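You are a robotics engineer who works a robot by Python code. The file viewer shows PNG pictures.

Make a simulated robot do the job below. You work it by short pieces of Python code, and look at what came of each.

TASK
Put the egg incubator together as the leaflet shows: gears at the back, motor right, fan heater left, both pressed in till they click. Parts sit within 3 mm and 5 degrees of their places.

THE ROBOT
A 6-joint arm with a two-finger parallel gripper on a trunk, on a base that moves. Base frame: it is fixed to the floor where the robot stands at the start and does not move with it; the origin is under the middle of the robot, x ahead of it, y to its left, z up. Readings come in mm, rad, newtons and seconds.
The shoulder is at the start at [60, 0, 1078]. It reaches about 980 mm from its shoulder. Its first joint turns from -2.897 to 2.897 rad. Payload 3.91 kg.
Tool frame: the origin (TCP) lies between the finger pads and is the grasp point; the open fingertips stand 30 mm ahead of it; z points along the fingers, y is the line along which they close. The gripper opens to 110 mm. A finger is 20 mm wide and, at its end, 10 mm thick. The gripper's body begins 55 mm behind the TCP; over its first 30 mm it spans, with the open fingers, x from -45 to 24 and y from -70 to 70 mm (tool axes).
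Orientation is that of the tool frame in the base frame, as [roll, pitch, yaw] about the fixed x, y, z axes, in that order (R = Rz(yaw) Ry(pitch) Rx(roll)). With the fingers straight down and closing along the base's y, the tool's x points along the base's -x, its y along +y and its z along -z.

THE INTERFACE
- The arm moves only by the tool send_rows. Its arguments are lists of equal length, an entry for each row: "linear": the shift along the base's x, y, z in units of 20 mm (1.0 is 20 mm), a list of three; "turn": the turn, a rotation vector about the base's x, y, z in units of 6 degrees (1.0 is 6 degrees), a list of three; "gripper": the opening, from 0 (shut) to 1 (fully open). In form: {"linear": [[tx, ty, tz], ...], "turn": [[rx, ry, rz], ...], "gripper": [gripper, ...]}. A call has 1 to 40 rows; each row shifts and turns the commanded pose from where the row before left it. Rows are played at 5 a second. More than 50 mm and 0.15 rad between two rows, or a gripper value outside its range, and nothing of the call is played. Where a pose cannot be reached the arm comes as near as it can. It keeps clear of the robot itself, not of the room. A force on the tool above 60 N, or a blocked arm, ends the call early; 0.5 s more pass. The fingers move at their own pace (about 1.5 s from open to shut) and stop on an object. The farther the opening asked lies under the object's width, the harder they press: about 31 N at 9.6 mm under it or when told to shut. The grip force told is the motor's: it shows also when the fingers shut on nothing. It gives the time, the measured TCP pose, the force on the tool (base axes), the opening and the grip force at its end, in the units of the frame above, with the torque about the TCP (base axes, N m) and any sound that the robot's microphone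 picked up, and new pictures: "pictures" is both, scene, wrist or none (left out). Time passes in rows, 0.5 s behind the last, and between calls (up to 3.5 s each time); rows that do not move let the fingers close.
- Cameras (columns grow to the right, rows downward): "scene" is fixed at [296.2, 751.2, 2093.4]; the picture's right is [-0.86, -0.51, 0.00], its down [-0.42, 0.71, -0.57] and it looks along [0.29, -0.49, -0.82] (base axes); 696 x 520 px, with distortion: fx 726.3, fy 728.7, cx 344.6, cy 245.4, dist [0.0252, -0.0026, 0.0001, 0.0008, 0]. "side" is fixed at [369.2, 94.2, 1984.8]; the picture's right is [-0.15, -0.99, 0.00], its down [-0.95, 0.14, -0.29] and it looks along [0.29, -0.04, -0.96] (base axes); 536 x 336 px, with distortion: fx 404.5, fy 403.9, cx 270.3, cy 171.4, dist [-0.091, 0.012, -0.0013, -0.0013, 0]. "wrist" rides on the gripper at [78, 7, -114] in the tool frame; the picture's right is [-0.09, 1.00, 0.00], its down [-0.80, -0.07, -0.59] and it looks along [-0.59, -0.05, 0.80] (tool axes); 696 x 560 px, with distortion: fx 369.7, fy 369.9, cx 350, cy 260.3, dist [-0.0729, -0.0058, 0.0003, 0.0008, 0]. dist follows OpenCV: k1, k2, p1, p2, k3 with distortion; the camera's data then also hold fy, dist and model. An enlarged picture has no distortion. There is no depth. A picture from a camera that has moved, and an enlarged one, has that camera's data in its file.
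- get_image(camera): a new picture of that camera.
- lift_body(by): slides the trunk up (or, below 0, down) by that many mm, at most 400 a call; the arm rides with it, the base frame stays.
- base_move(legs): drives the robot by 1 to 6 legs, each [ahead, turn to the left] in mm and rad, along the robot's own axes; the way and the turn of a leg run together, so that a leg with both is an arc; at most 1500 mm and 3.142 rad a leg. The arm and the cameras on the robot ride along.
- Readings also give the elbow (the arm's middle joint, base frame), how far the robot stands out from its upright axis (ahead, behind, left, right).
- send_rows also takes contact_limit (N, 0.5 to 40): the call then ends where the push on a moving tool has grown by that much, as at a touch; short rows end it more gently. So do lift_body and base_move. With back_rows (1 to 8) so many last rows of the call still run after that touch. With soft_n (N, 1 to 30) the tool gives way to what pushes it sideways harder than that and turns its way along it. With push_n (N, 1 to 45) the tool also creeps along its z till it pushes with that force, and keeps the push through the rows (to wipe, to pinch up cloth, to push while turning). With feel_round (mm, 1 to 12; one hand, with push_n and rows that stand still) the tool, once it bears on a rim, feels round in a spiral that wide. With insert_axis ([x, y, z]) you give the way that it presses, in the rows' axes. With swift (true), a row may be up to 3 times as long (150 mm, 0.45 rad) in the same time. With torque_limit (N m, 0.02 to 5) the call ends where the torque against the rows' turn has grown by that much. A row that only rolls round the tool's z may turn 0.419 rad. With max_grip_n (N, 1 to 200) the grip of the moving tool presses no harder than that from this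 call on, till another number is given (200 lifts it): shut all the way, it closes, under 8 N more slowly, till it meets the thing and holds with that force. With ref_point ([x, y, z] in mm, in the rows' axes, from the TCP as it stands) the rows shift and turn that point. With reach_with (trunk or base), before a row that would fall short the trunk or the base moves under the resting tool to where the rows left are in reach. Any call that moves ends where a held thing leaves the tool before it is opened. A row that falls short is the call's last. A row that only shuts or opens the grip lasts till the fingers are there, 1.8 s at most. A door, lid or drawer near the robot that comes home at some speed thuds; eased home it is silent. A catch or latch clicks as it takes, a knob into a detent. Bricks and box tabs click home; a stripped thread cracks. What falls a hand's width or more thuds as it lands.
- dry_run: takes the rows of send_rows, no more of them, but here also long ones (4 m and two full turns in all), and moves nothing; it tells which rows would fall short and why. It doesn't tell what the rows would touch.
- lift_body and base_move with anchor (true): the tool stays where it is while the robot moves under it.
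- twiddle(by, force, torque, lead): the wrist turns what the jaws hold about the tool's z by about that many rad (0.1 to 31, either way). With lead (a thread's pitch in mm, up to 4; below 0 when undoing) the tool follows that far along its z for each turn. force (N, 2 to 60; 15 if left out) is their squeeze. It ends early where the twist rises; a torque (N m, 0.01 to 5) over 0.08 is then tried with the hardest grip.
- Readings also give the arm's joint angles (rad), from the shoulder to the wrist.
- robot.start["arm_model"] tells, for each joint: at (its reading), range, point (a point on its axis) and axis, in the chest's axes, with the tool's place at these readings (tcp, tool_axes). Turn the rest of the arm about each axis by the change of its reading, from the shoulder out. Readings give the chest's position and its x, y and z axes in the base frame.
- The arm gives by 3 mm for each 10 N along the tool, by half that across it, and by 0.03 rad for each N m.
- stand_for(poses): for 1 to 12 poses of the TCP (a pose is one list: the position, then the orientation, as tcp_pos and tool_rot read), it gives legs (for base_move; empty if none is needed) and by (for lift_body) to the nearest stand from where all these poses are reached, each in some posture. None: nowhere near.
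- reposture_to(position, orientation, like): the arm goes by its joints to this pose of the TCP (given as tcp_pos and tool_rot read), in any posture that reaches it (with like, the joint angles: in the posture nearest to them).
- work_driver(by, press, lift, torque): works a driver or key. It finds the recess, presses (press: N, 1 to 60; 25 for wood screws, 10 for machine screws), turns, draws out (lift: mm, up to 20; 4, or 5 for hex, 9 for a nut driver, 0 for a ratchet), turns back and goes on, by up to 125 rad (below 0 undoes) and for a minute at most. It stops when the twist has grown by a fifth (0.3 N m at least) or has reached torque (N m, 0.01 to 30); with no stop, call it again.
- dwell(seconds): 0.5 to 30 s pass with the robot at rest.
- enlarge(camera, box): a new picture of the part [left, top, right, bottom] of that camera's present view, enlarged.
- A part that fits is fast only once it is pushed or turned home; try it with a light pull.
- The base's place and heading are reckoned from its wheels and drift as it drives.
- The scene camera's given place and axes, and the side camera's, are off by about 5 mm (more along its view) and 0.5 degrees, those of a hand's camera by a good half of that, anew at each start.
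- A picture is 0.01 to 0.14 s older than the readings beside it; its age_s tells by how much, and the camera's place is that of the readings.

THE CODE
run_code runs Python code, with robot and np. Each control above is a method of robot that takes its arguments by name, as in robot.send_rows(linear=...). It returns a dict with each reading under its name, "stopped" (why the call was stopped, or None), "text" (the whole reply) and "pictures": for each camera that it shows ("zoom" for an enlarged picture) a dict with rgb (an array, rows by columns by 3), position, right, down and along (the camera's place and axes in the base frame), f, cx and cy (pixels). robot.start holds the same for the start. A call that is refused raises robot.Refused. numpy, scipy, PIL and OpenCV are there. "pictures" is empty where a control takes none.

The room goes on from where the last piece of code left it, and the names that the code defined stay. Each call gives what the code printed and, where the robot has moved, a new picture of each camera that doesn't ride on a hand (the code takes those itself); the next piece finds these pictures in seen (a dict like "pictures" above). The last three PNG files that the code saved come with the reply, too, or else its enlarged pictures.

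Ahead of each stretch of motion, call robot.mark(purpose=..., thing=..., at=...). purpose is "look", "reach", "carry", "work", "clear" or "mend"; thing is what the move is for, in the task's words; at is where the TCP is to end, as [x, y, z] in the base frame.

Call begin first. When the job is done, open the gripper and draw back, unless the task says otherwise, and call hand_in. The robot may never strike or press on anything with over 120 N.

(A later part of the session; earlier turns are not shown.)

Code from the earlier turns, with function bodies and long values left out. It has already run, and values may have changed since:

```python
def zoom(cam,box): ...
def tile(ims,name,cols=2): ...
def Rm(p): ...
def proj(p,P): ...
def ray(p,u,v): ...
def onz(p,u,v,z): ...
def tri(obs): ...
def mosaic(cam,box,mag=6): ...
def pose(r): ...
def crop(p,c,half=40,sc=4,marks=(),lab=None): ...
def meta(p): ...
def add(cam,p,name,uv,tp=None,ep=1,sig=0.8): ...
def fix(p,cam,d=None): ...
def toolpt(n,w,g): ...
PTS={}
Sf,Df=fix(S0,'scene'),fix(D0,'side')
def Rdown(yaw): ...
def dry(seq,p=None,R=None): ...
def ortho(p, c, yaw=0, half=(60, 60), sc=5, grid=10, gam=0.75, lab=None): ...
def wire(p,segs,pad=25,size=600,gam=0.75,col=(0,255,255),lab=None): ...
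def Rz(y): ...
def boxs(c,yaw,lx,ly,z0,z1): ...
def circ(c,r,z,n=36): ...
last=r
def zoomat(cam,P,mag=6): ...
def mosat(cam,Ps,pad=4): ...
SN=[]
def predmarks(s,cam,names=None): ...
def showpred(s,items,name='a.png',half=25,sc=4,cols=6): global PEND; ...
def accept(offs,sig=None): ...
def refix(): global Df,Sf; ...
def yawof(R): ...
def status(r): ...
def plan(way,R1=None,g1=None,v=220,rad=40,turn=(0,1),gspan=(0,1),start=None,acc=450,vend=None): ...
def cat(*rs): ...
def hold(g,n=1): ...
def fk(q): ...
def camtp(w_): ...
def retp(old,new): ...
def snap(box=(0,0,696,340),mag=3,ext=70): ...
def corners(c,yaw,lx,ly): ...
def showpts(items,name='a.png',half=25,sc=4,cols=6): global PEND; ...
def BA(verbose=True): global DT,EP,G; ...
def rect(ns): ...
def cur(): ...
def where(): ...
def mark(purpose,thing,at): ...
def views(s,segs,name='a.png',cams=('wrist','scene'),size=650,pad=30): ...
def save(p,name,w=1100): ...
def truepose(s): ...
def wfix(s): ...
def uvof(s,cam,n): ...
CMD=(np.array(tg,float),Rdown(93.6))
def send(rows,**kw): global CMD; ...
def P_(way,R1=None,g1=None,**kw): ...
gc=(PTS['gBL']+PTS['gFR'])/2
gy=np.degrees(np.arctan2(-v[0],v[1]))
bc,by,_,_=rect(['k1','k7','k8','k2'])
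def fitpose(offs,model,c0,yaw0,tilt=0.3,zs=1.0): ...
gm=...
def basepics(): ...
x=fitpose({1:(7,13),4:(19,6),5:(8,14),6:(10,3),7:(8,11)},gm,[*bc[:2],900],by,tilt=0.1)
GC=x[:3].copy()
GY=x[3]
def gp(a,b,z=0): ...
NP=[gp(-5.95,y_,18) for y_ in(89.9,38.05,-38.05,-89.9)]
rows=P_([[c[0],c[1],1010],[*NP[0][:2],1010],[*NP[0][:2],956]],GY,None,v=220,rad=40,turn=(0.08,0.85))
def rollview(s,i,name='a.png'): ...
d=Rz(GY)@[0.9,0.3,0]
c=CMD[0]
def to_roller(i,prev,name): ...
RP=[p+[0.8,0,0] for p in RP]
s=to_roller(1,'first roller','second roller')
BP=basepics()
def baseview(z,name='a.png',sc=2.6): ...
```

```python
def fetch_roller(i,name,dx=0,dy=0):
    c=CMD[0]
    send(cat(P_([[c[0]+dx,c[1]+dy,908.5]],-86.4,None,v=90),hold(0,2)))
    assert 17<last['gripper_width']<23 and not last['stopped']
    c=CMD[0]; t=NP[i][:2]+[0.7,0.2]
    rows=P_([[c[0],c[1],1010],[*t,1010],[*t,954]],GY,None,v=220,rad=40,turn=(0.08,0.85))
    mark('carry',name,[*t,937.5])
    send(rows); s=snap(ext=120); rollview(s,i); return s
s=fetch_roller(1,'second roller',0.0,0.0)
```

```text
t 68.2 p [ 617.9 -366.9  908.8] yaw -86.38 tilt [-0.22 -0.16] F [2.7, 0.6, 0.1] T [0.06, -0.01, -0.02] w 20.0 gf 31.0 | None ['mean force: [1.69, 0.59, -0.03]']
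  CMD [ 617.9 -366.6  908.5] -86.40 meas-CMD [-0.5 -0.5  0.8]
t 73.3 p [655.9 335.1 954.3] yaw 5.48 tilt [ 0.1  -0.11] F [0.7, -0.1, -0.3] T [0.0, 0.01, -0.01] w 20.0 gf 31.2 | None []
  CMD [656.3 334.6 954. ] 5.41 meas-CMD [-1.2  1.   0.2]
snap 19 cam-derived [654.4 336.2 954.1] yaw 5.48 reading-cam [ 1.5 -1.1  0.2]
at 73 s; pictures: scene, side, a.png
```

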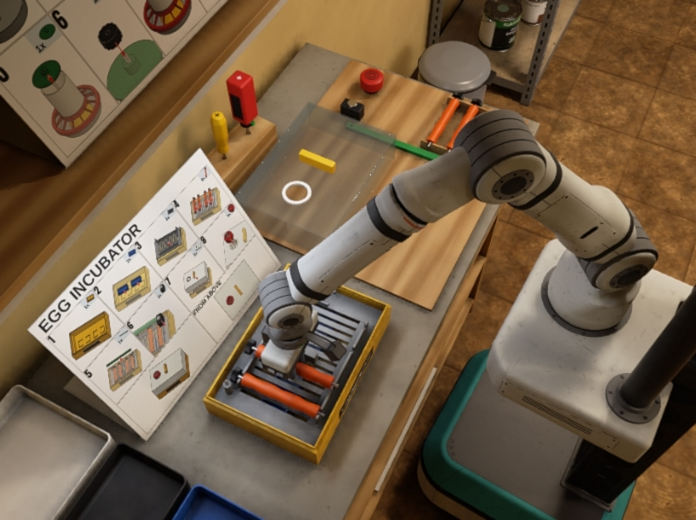

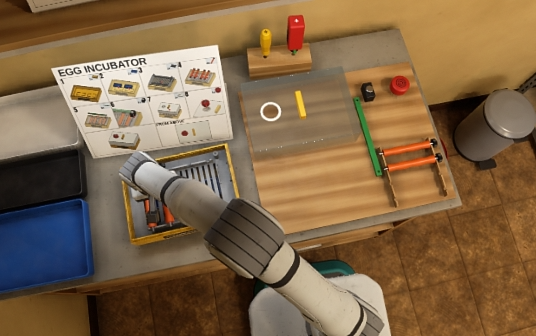

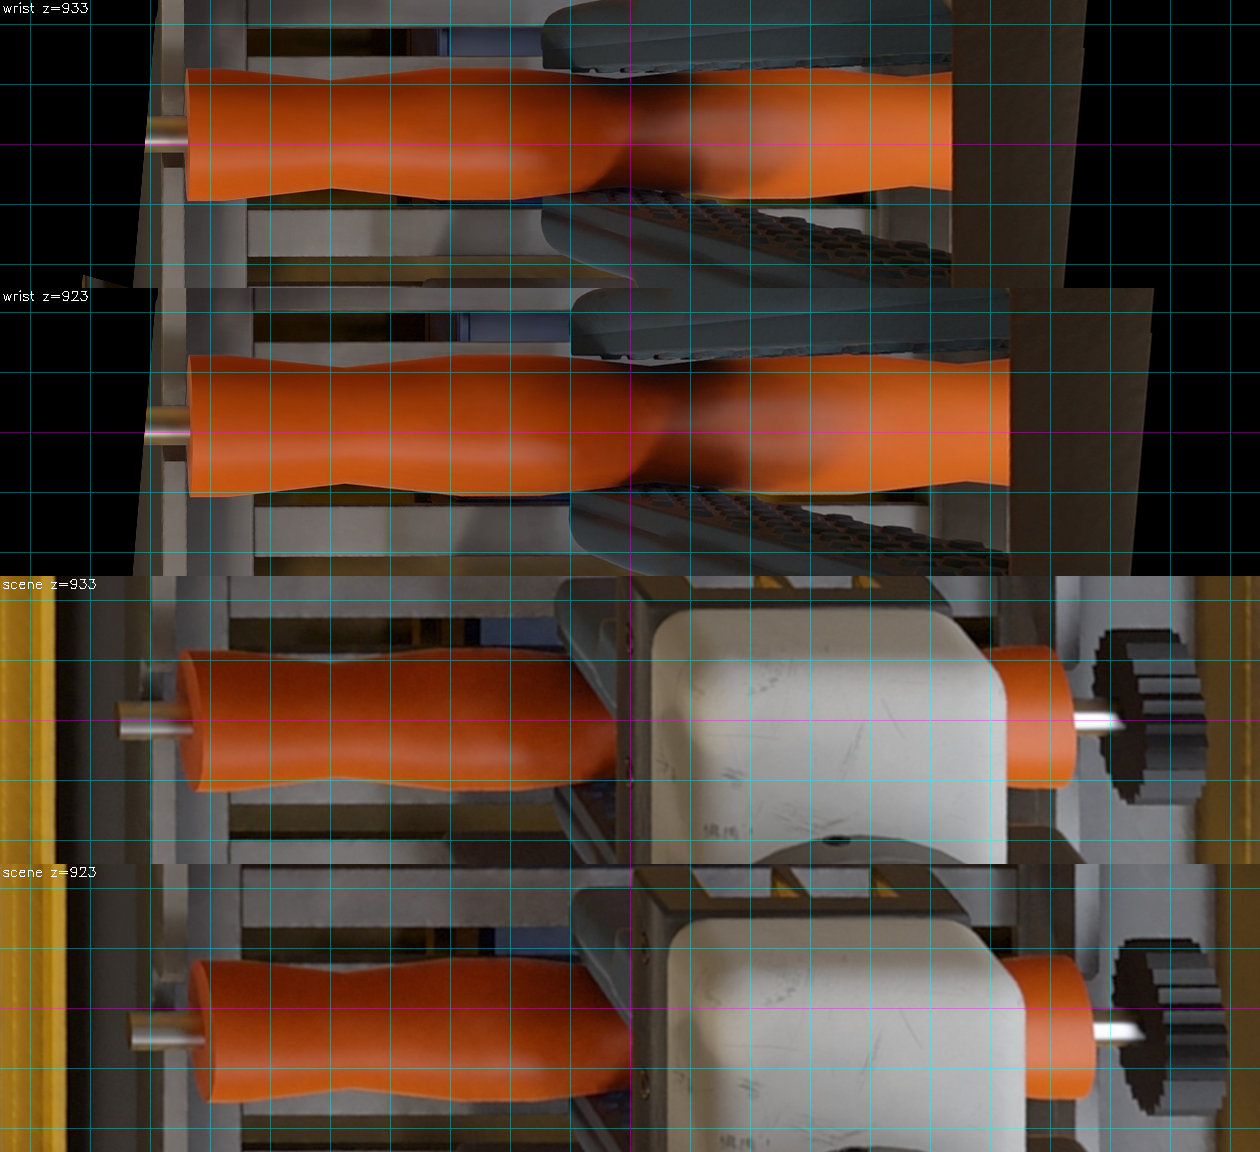

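```python
def seat_roller(i,dx,dy):
    c=CMD[0]; d=Rz(GY)@[dx,dy,0]
    send(P_([c+d+[0,0,-3],[*(c+d)[:2],934.5]],None,None,v=24),contact_limit=4)
    s=snap(ext=120); rollview(s,i,'c.png'); z=(s['tp'][0][2]+s['rd'][0][2])/2
    assert z<939.5,z
seat_roller(1,1.4,-0.1)
s=to_roller(2,'second roller','third roller'); BP=basepics(); baseview(916)
```

```text
t 75.1 p [658.  335.1 936.4] yaw 5.48 tilt [ 0.11 -0.16] F [-0.6, -0.3, 0.6] T [0.02, -0.05, -0.01] w 20.0 gf 31.0 | stopped in row 5: the force on the tool changed by as much as was asked; the commanded pose now lies on the row's line, as far along as the tool got ["stopped in row 5: the force on the tool changed by as much as was asked; the commanded pose now lies on the row's line, as far along as the tool got"]
  CMD [657.7 334.7 936.8] 5.41 meas-CMD [-0.4  0.2  0. ]
snap 20 cam-derived [656.7 334.6 937.2] yaw 5.44 reading-cam [ 1.3  0.5 -0.8]
t 75.6 p [658.1 335.1 936.1] yaw 5.48 tilt [ 0.11 -0.16] F [0.5, 0.3, 0.0] T [0.03, -0.01, 0.01] w 31.0 gf 0.1 | None ['mean force: [-0.04, 0.07, 0.47]']
  CMD [657.7 334.7 936.8] 5.41 meas-CMD [-0.3  0.2 -0.3]
t 80.2 p [ 665.7 -363.2  939.5] yaw -86.38 tilt [-0.    0.03] F [-0.6, 0.0, -0.5] T [-0.03, 0.01, -0.02] w 31.0 gf 0.1 | None []
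  CMD [ 664.7 -363.5  940. ] -86.40 meas-CMD [ 0.2 -0.1  0.7]
snap 21 cam-derived [ 664.  -364.1  941.9] yaw -86.41 reading-cam [ 1.7  0.9 -2.4]
at 80 s; pictures: scene, side, c.png, b.png, a.png
```

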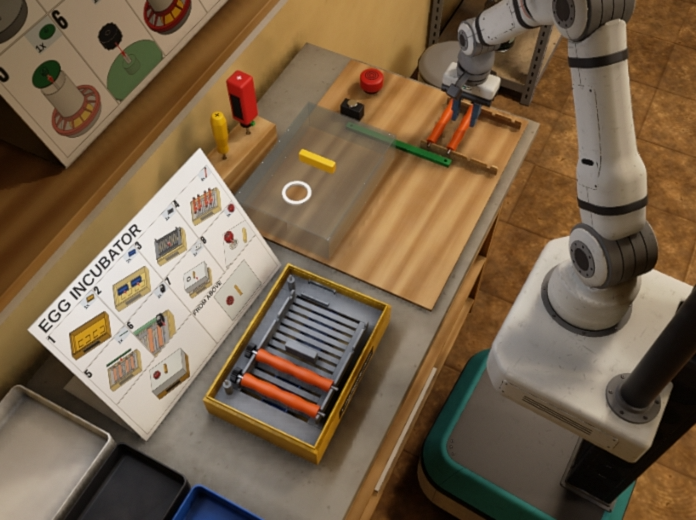

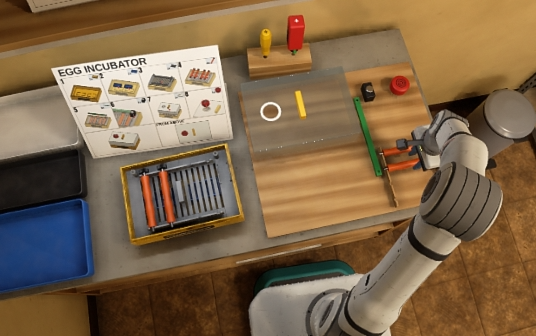

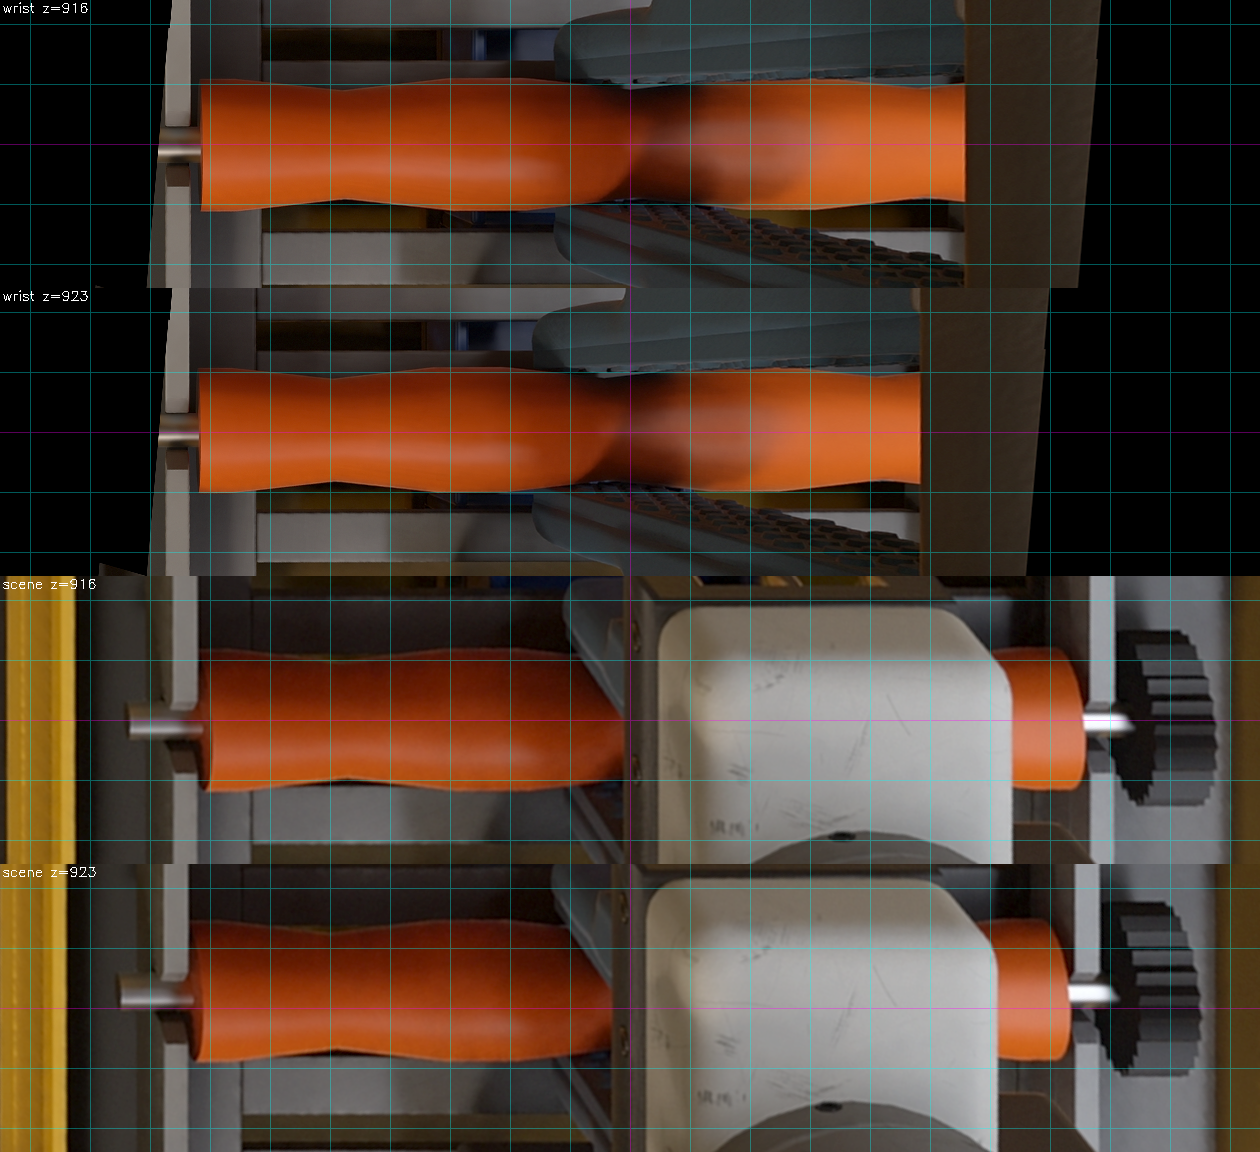

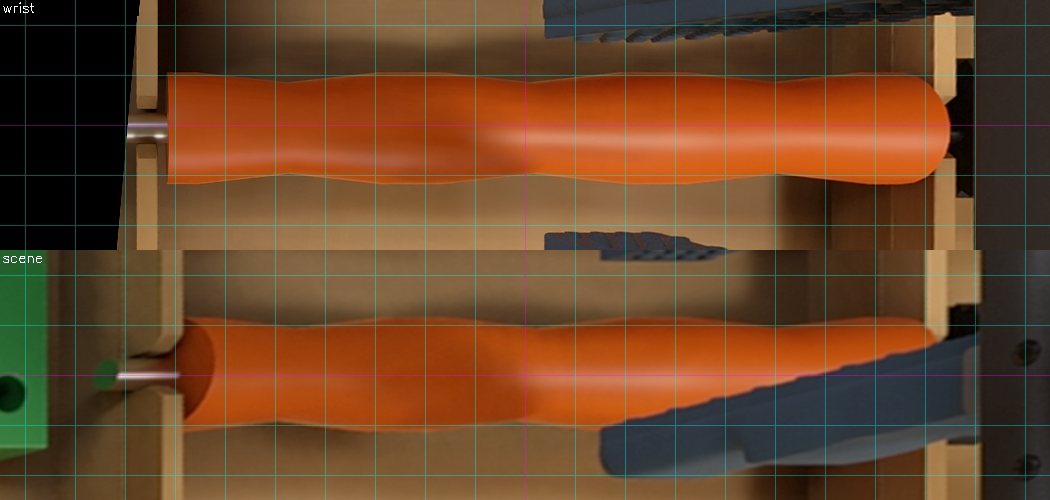

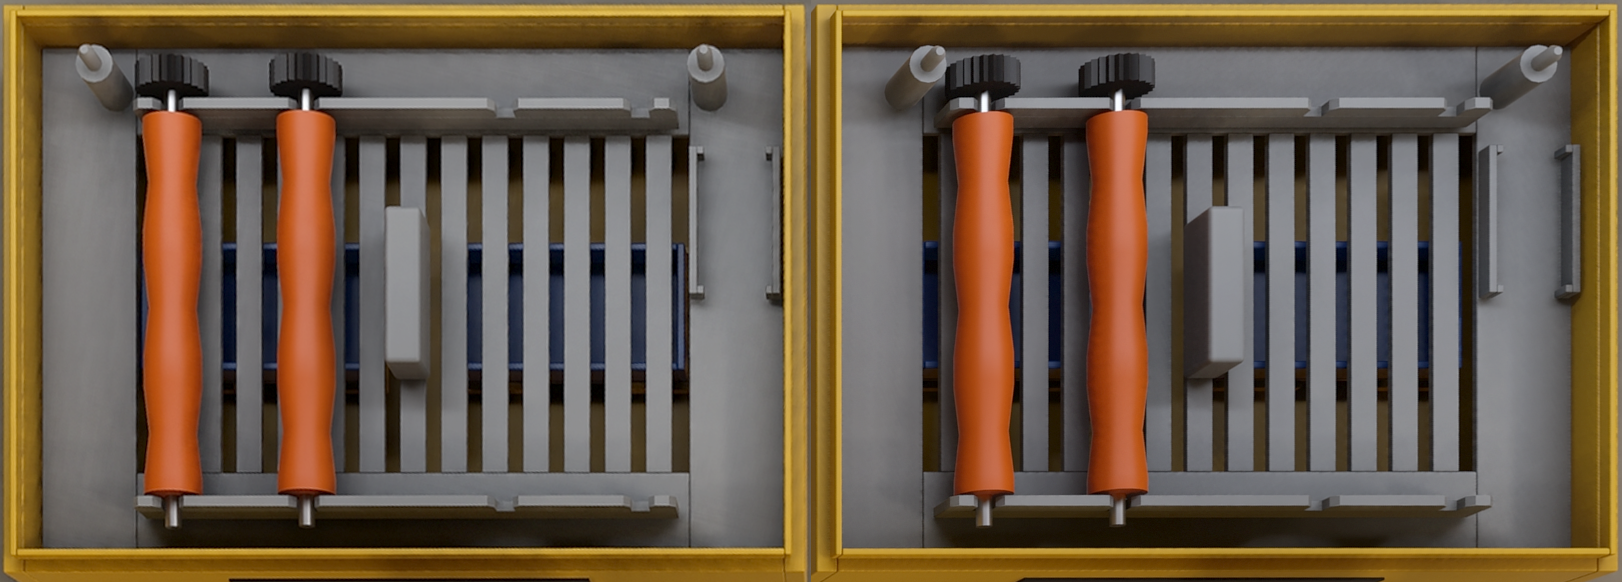

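```python
s=fetch_roller(2,'third roller',-0.3,0.6)
```

```text
t 82.1 p [ 664.5 -363.3  909.2] yaw -86.38 tilt [-0.    0.03] F [2.2, 0.7, 0.0] T [-0.06, -0.07, -0.07] w 20.2 gf 31.1 | None ['mean force: [2.6, 0.11, 0.14]']
  CMD [ 664.4 -362.9  908.5] -86.40 meas-CMD [-0.4  0.2  0.8]
t 86.8 p [661.4 260.  954.4] yaw 5.36 tilt [ 0.11 -0.22] F [0.3, 0.4, -0.8] T [0.02, 0.02, -0.01] w 20.2 gf 31.4 | None []
  CMD [663.5 258.9 954. ] 5.41 meas-CMD [-2.1  0.2  0.9]
snap 22 cam-derived [661.4 258.2 955.3] yaw 5.37 reading-cam [-0.   1.8 -0.9]
at 87 s; pictures: scene, side, a.png
```

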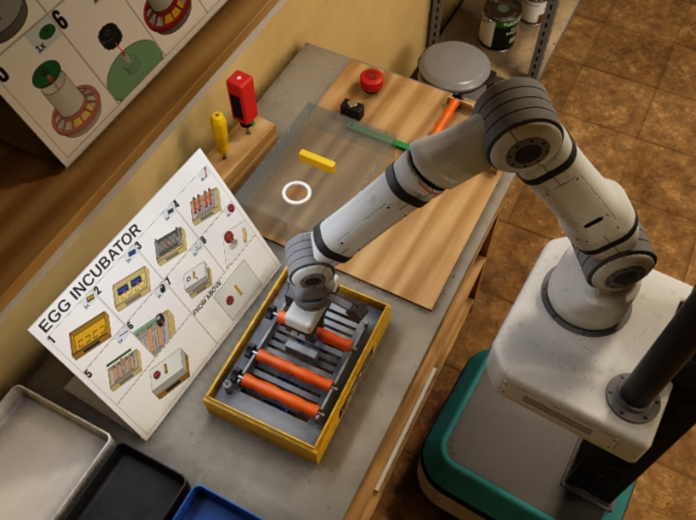

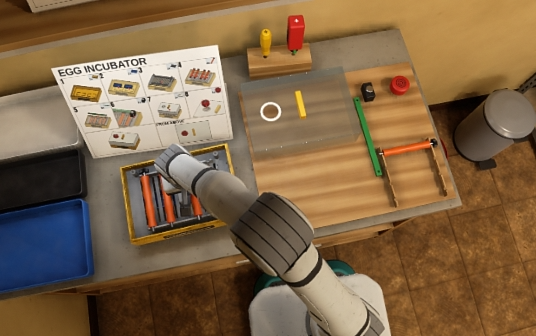

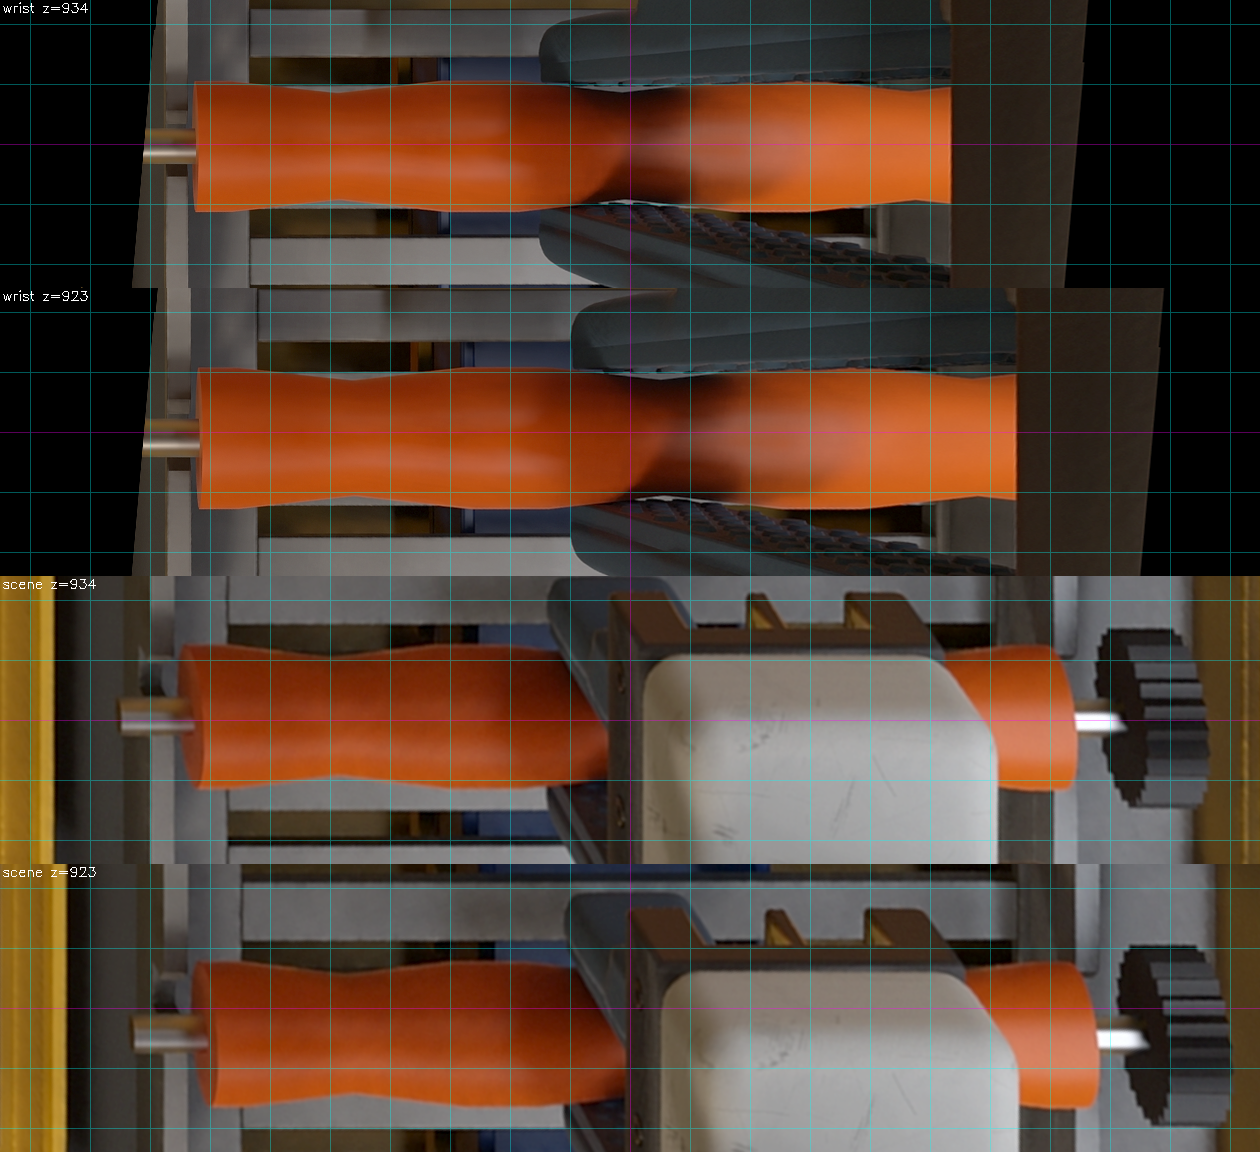

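```python
seat_roller(2,0.6,-0.1)
import os; os.remove('c.png')
RP[3]=RP[3]+[-0.5,0.6,0]
s=to_roller(3,'third roller','fourth roller'); BP=basepics(); baseview(916)
```

```text
t 88.5 p [663.3 259.2 939.3] yaw 5.36 tilt [ 0.11 -0.22] F [-0.1, -0.1, -0.2] T [0.0, 0.03, 0.01] w 20.2 gf 30.5 | stopped in row 5: the force on the tool changed by as much as was asked; the commanded pose now lies on the row's line, as far along as the tool got ["stopped in row 5: the force on the tool changed by as much as was asked; the commanded pose now lies on the row's line, as far along as the tool got"]
  CMD [664.1 258.8 938.7] 5.41 meas-CMD [-1.7  0.3 -0. ]
snap 23 cam-derived [661.6 259.  938.1] yaw 5.33 reading-cam [1.7 0.2 1.2]
t 89.3 p [664.3 257.2 938.1] yaw 5.36 tilt [ 0.11 -0.22] F [0.3, 0.2, -1.3] T [-0.01, -0.01, -0.01] w 31.0 gf 0.0 | None ['mean force: [0.02, 0.32, 0.34]']
  CMD [664.1 258.8 938.7] 5.41 meas-CMD [-1.1 -0.7 -0.8]
t 93.7 p [ 709.9 -359.3  939.2] yaw -86.26 tilt [-0.17 -0.1 ] F [-1.0, 0.0, -0.5] T [0.0, 0.0, 0.01] w 31.0 gf 0.0 | None []
  CMD [ 710.9 -359.9  940. ] -86.40 meas-CMD [-1.5  0.3 -0.9]
snap 24 cam-derived [ 708.9 -359.9  939. ] yaw -86.25 reading-cam [1.  0.6 0.2]
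at 94 s; pictures: scene, side, b.png, a.png
```

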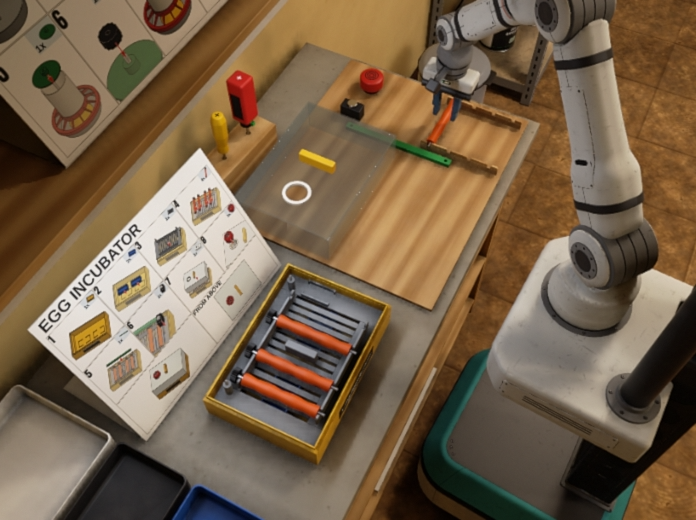

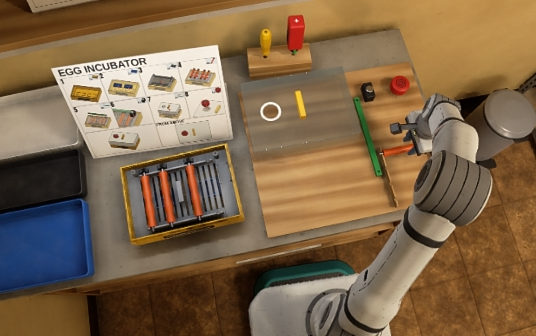

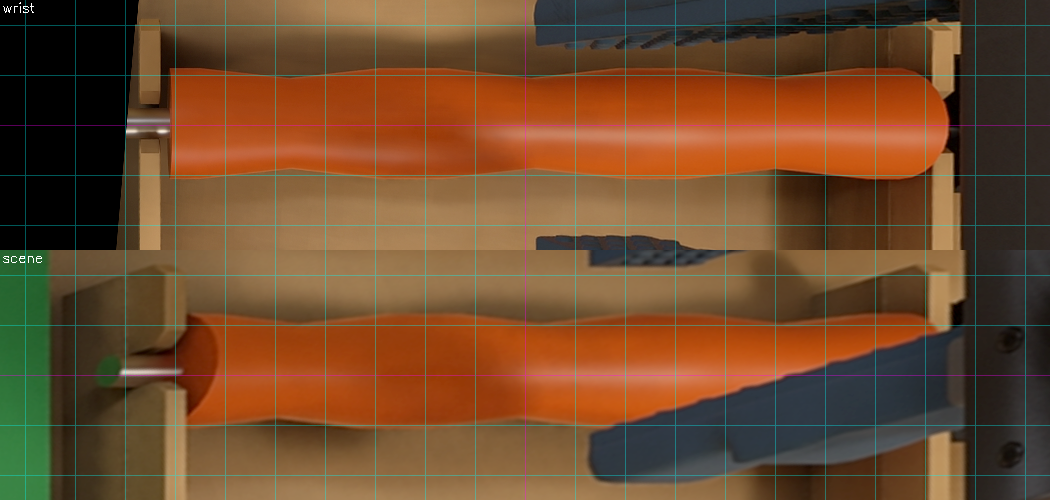

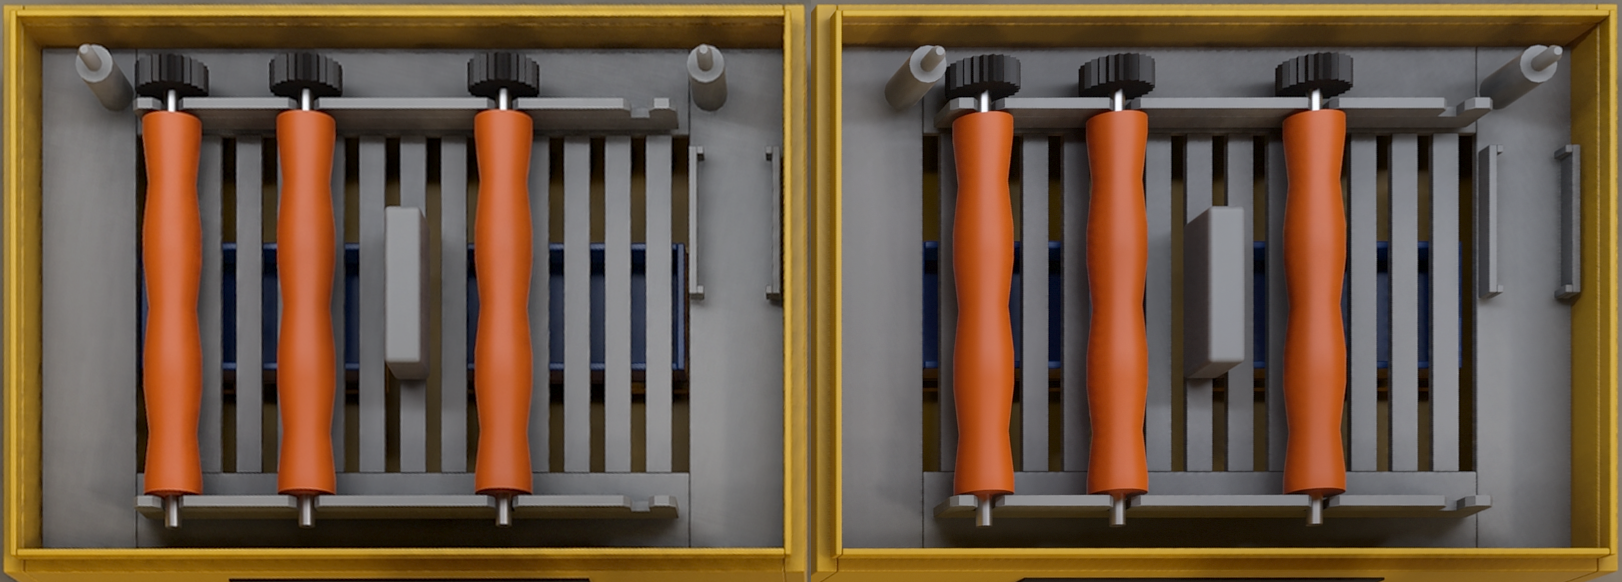

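```python
ims=[]
for p,c0,y0 in [(fix(BP['side'],'side'),GC,GY),(fix(BP['scene'],'scene'),GC,GY),(Df,gc,gy),(wfix(SN[9]),gc,gy)]:
    ims.append(ortho(p,c0+Rz(y0)@[30,-125,12],y0,(45,25),8,grid=10))
tile(ims,'a.png',4)
mc=PTS['motor']; print(mc)
tile([ortho(p,[mc[0],mc[1],mc[2]-5],3.7,(40,25),8,grid=10,gam=0.5) for p in(Df,Sf,wfix(SN[1]),wfix(SN[0]))],'b.png',4)
```

```text
[ 907.71097895 -287.37284893  909.23107956]
at 94 s; pictures: a.png, b.png
```

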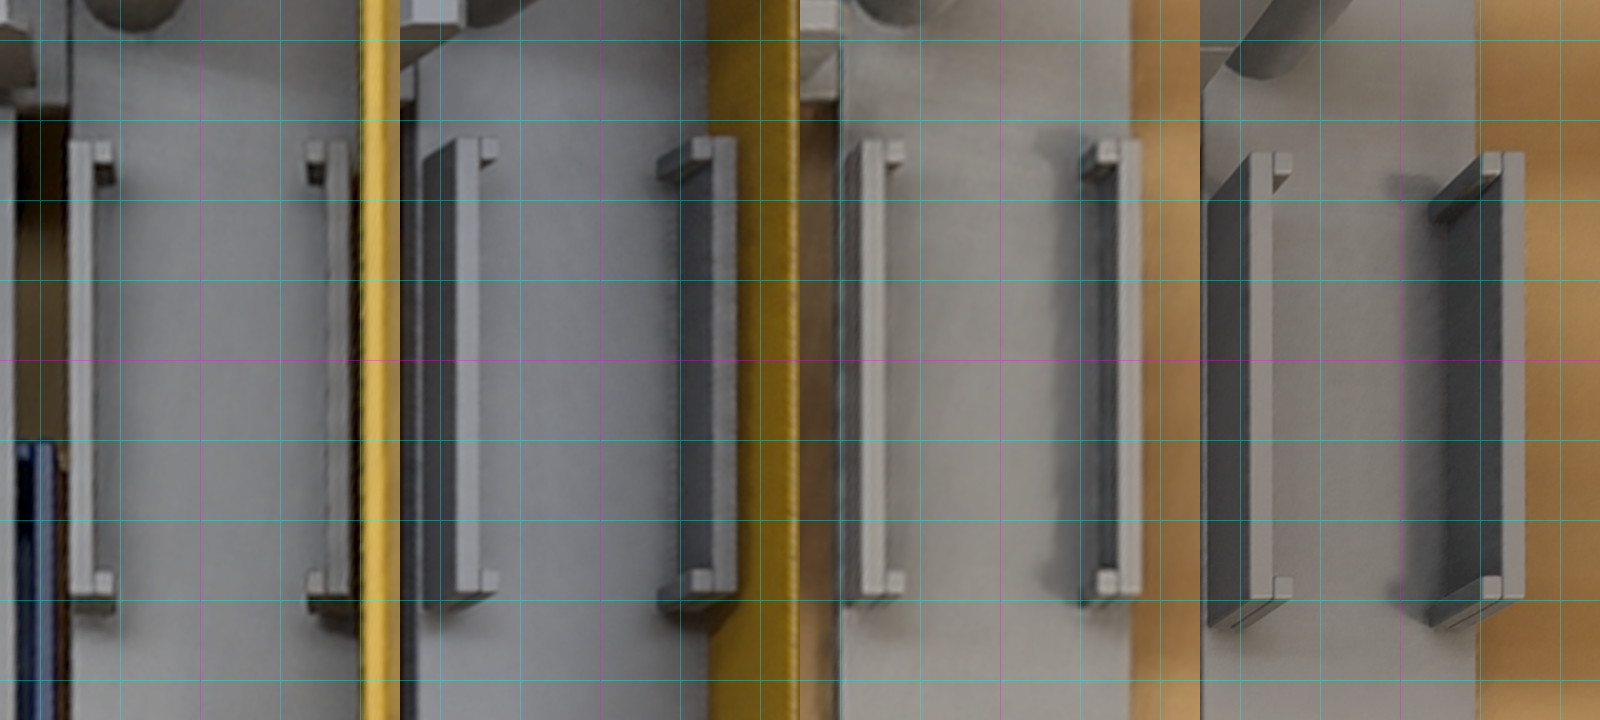

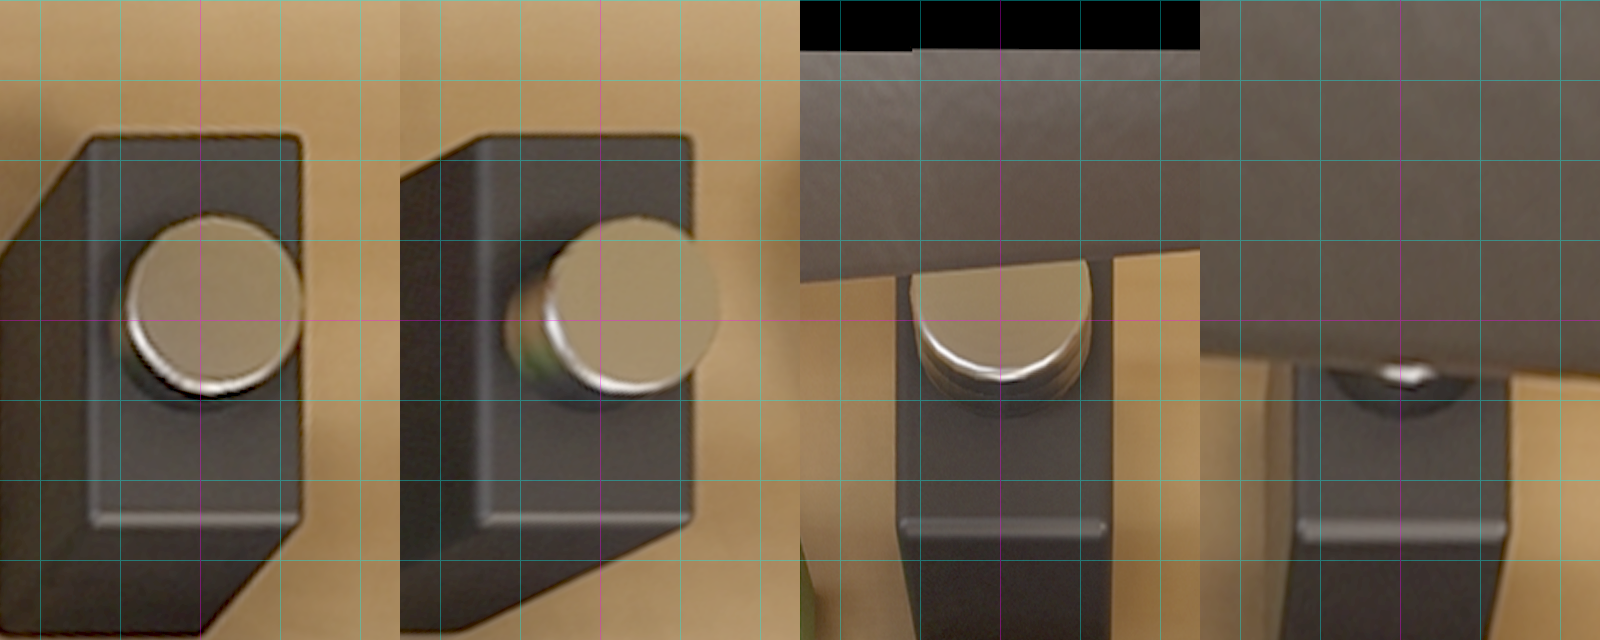

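```python
c=CMD[0]
send(cat(P_([[c[0]+1.0,c[1]-0.3,912]],-86.4,None,v=90),hold(0,2)))
assert 17<last['gripper_width']<23 and not last['stopped']
c=CMD[0]; t=NP[3][:2]+[1.2,0.2]
rows=P_([[c[0],c[1],1010],[*t,1010],[*t,957.5]],GY,None,v=220,rad=40,turn=(0.08,0.85))
mark('carry','fourth roller',[*t,941])
send(rows); s=snap(ext=120)
def rollview(s,i,name='a.png',off=25):
    z=s['tp'][0][2]-off
    tile([ortho(fix(s[c],c),[*NP[i][:2],zz],GY+90,(24,105),6,grid=10,lab='%s z=%.0f'%(c,zz)) for c in('wrist','scene') for zz in(z,GC[2]+23.5)],name,1)
rollview(s,3)
```

```text
t 95.4 p [ 712.1 -359.8  912.3] yaw -86.26 tilt [-0.22 -0.22] F [2.4, 0.0, 0.2] T [0.01, -0.07, -0.01] w 20.1 gf 30.9 | None ['mean force: [3.28, 0.83, 0.18]']
  CMD [ 711.9 -360.2  912. ] -86.40 meas-CMD [-0.4  1.   0.9]
t 100.0 p [668.  207.6 956.6] yaw 5.48 tilt [0.09 0.01] F [-0.4, 0.1, -0.6] T [0.0, -0.02, -0.02] w 20.1 gf 31.2 | None []
  CMD [668.9 207.2 957.5] 5.41 meas-CMD [-1.4  0.2 -0.2]
snap 25 cam-derived [667.  207.2 957.9] yaw 5.46 reading-cam [ 1.   0.4 -1.3]
at 100 s; pictures: scene, side, a.png
```

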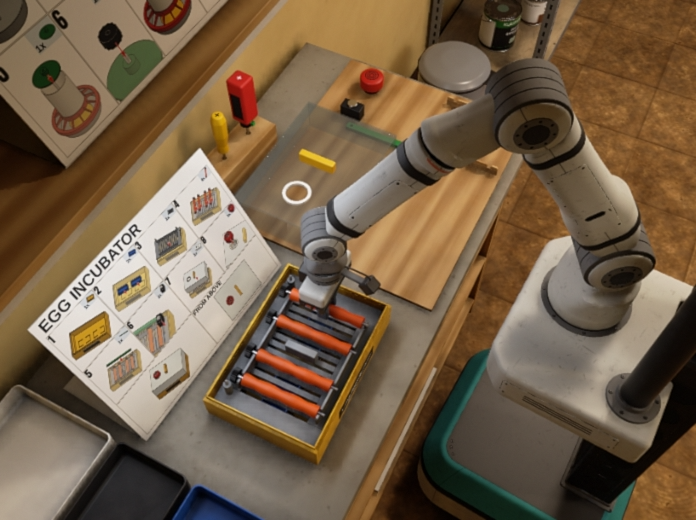

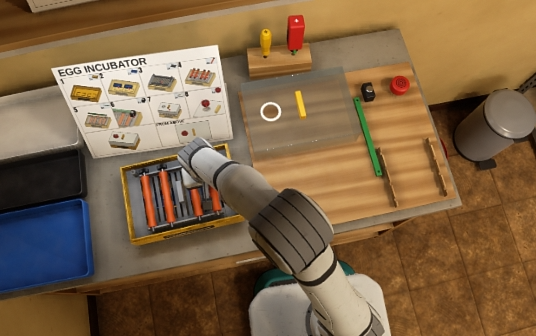

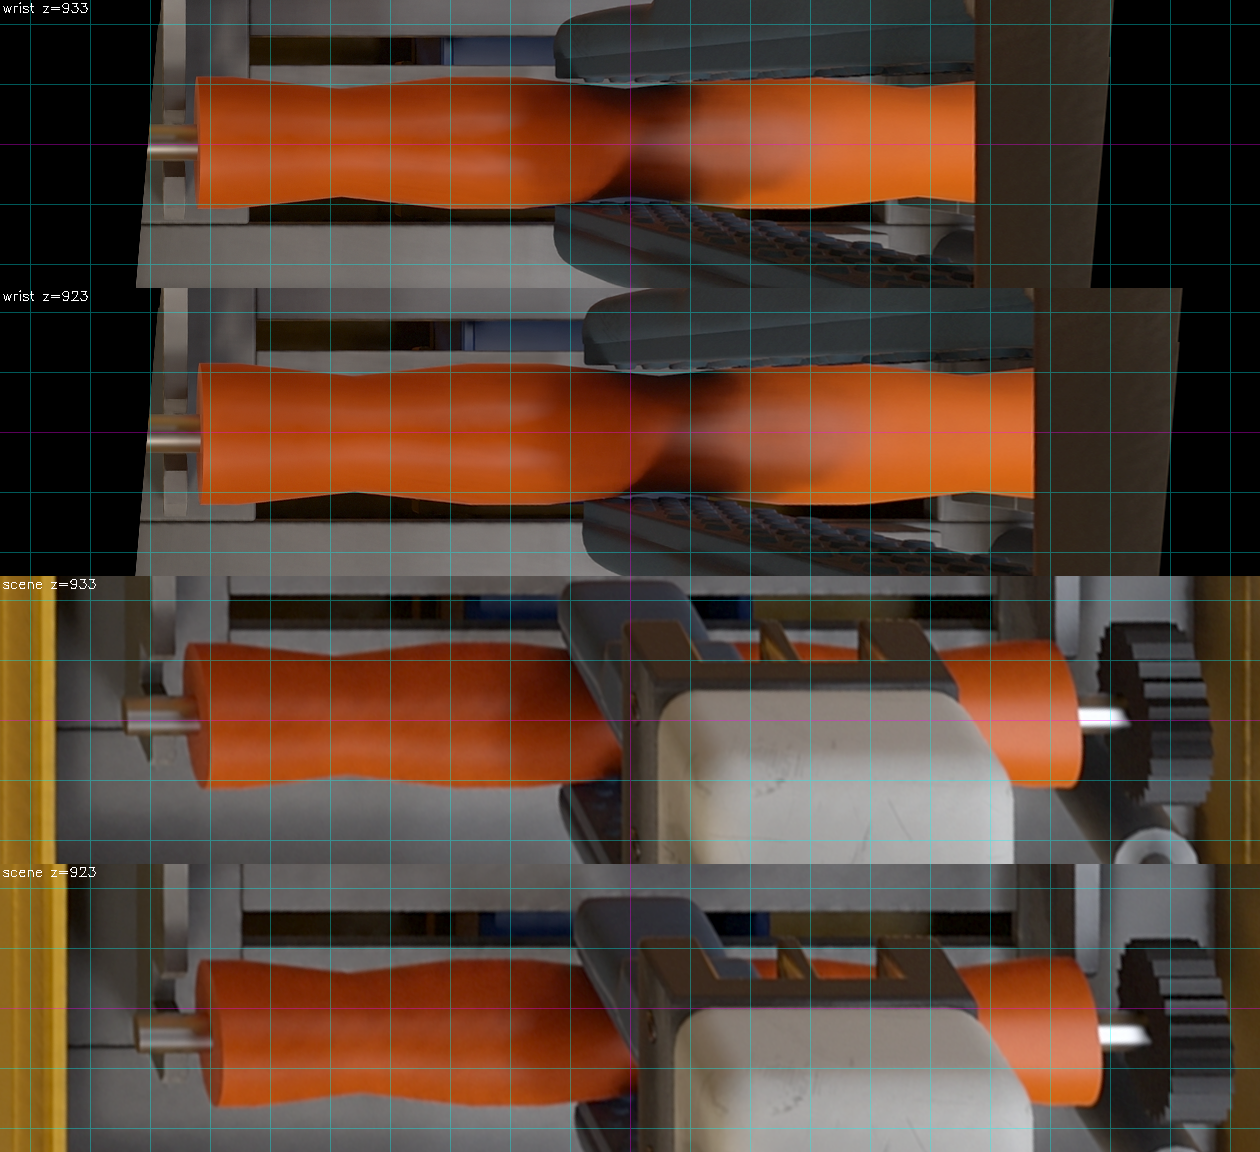

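```python
c=CMD[0]; d=Rz(GY)@[0,-0.3,0]
send(P_([[*(c+d)[:2],938]],None,None,v=24),contact_limit=4)
s=snap(ext=120); rollview(s,3,'a.png')
hb=(PTS['hfar']+PTS['hnear'])/2; v=PTS['hfar']-PTS['hnear']; hy=np.degrees(np.arctan2(v[1],v[0])); print(hb,hy,np.linalg.norm(v))
Ps=[PTS['hfar']+[15,0,0],PTS['hnear']-[15,0,0]]
tile([ortho(p,hb,hy-90,(22,135),5,grid=10) for p in(fix(mosat('side',Ps),'side'),fix(mosat('scene',Ps),'scene'),wfix(SN[0]))],'b.png',1)
```

```text
t 101.8 p [666.9 206.6 941.8] yaw 5.36 tilt [ 0.17 -0.21] F [-0.1, -0.1, 0.9] T [0.01, -0.04, -0.02] w 20.1 gf 31.0 | stopped in row 5: the force on the tool changed by as much as was asked; the commanded pose now lies on the row's line, as far along as the tool got ["stopped in row 5: the force on the tool changed by as much as was asked; the commanded pose now lies on the row's line, as far along as the tool got"]
  CMD [668.9 207.  942.1] 5.41 meas-CMD [-2.1  0.6 -0. ]
snap 26 cam-derived [666.8 208.6 942.5] yaw 5.54 reading-cam [ 0.1 -2.  -0.7]
[ 772.14126595 -258.24310214  879.09876334] 3.7212331617213414 232.2062325488559
at 102 s; pictures: scene, side, a.png, b.png
```

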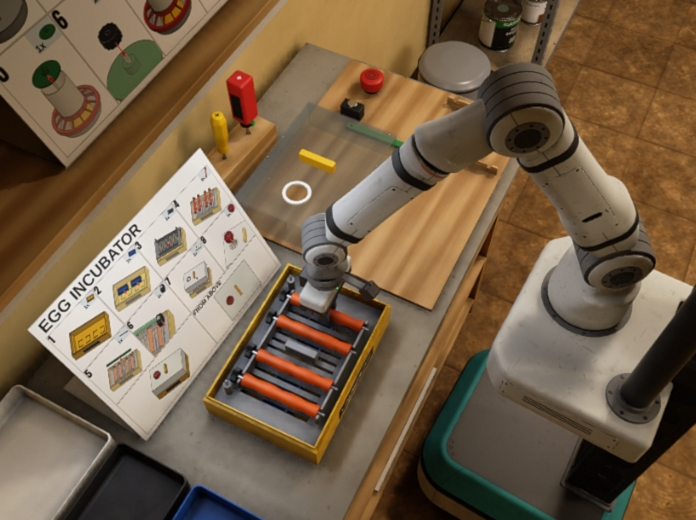

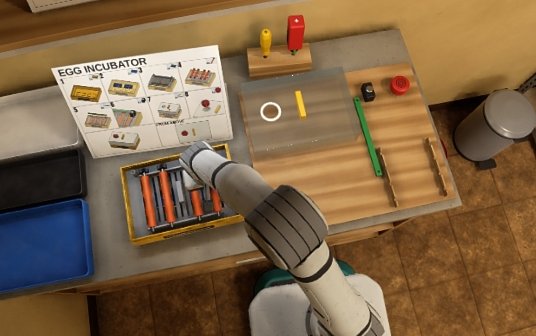

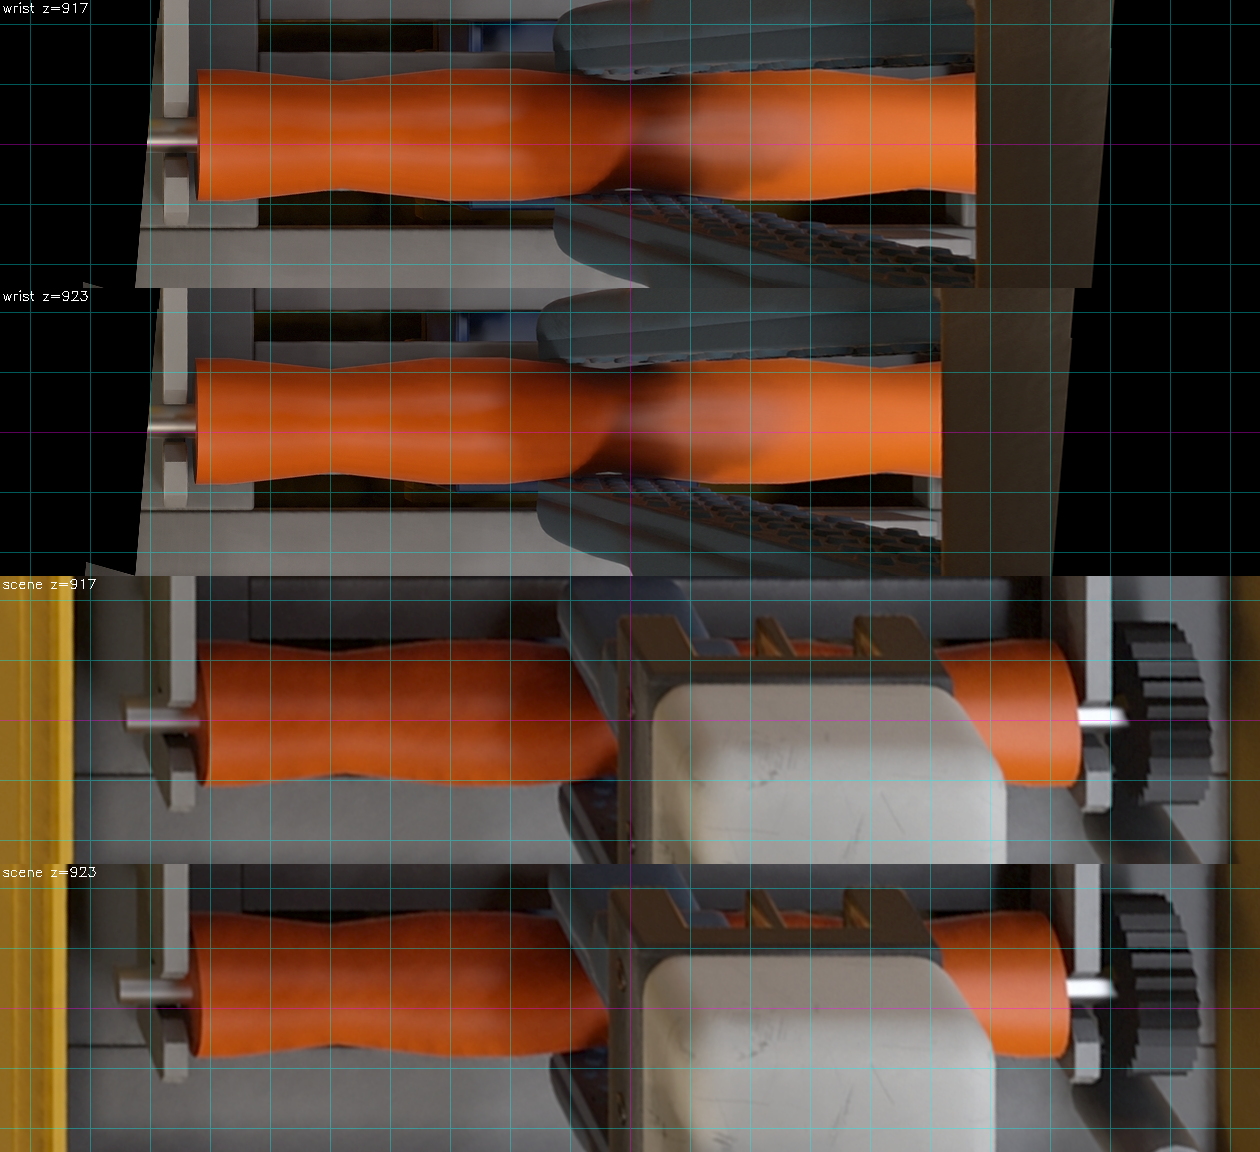

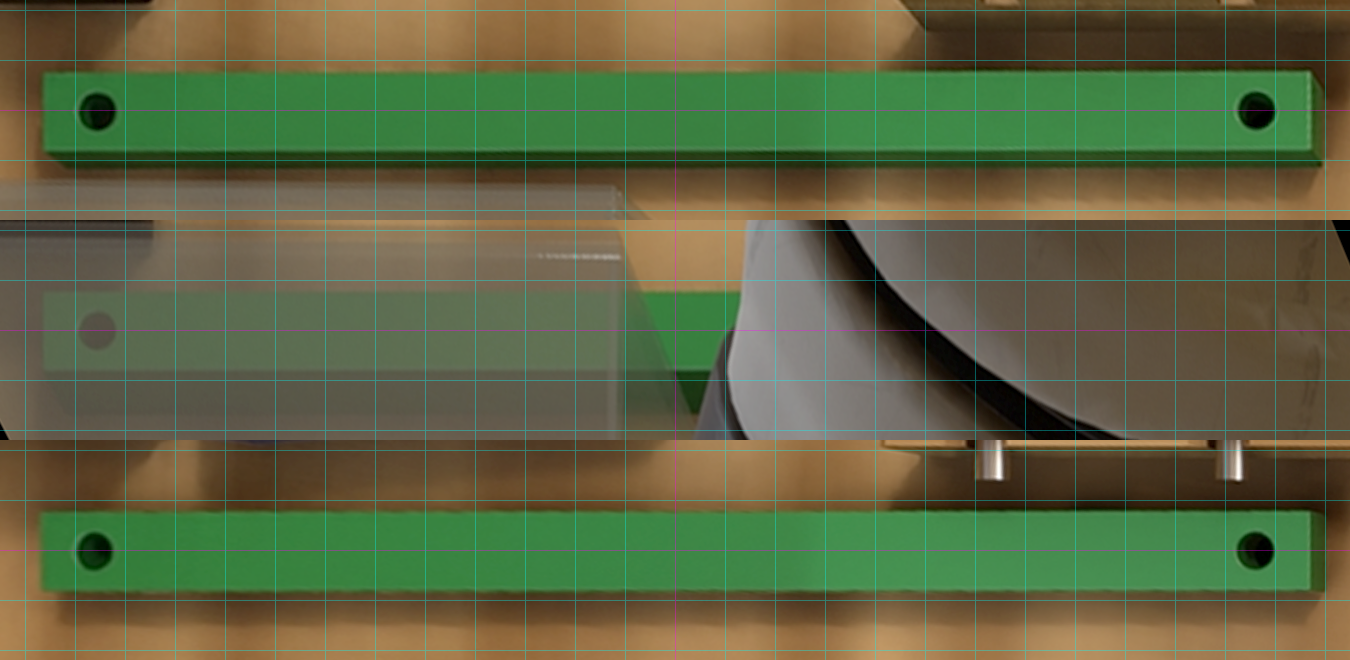

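```python
c=CMD[0]
mark('clear','fourth roller',c)
send(hold(27,1))
rows=P_([[c[0],c[1],1015],[*hb[:2],1015],[*hb[:2],978]],hy,27,v=220,rad=35)
mark('reach','green bar',[*hb[:2],901])
send(rows); s=snap(ext=130); BP=basepics(); baseview(916)
tile([ortho(fix(s['wrist'],'wrist'),[*hb[:2],z],hy,(90,60),4,grid=10) for z in(hb[2],941)],'b.png',2)
```

```text
t 102.3 p [667.2 206.3 941. ] yaw 5.36 tilt [ 0.17 -0.21] F [-0.3, -0.9, -0.1] T [0.01, 0.01, -0.01] w 27.1 gf 0.0 | None ['mean force: [-0.09, 0.11, 0.07]']
  CMD [668.9 207.  942.1] 5.41 meas-CMD [-1.9 -0.8 -1.6]
t 106.1 p [ 769.5 -258.   976.6] yaw 3.59 tilt [ 0.04 -0.17] F [1.2, -0.3, 0.3] T [0.01, 0.02, -0.04] w 27.1 gf 0.0 | None []
  CMD [ 772.1 -258.2  978. ] 3.72 meas-CMD [-2.6  0.5 -2. ]
snap 27 cam-derived [ 769.7 -257.5  975.5] yaw 3.68 reading-cam [-0.2 -0.5  1.1]
at 106 s; pictures: scene, side, a.png, b.png
```

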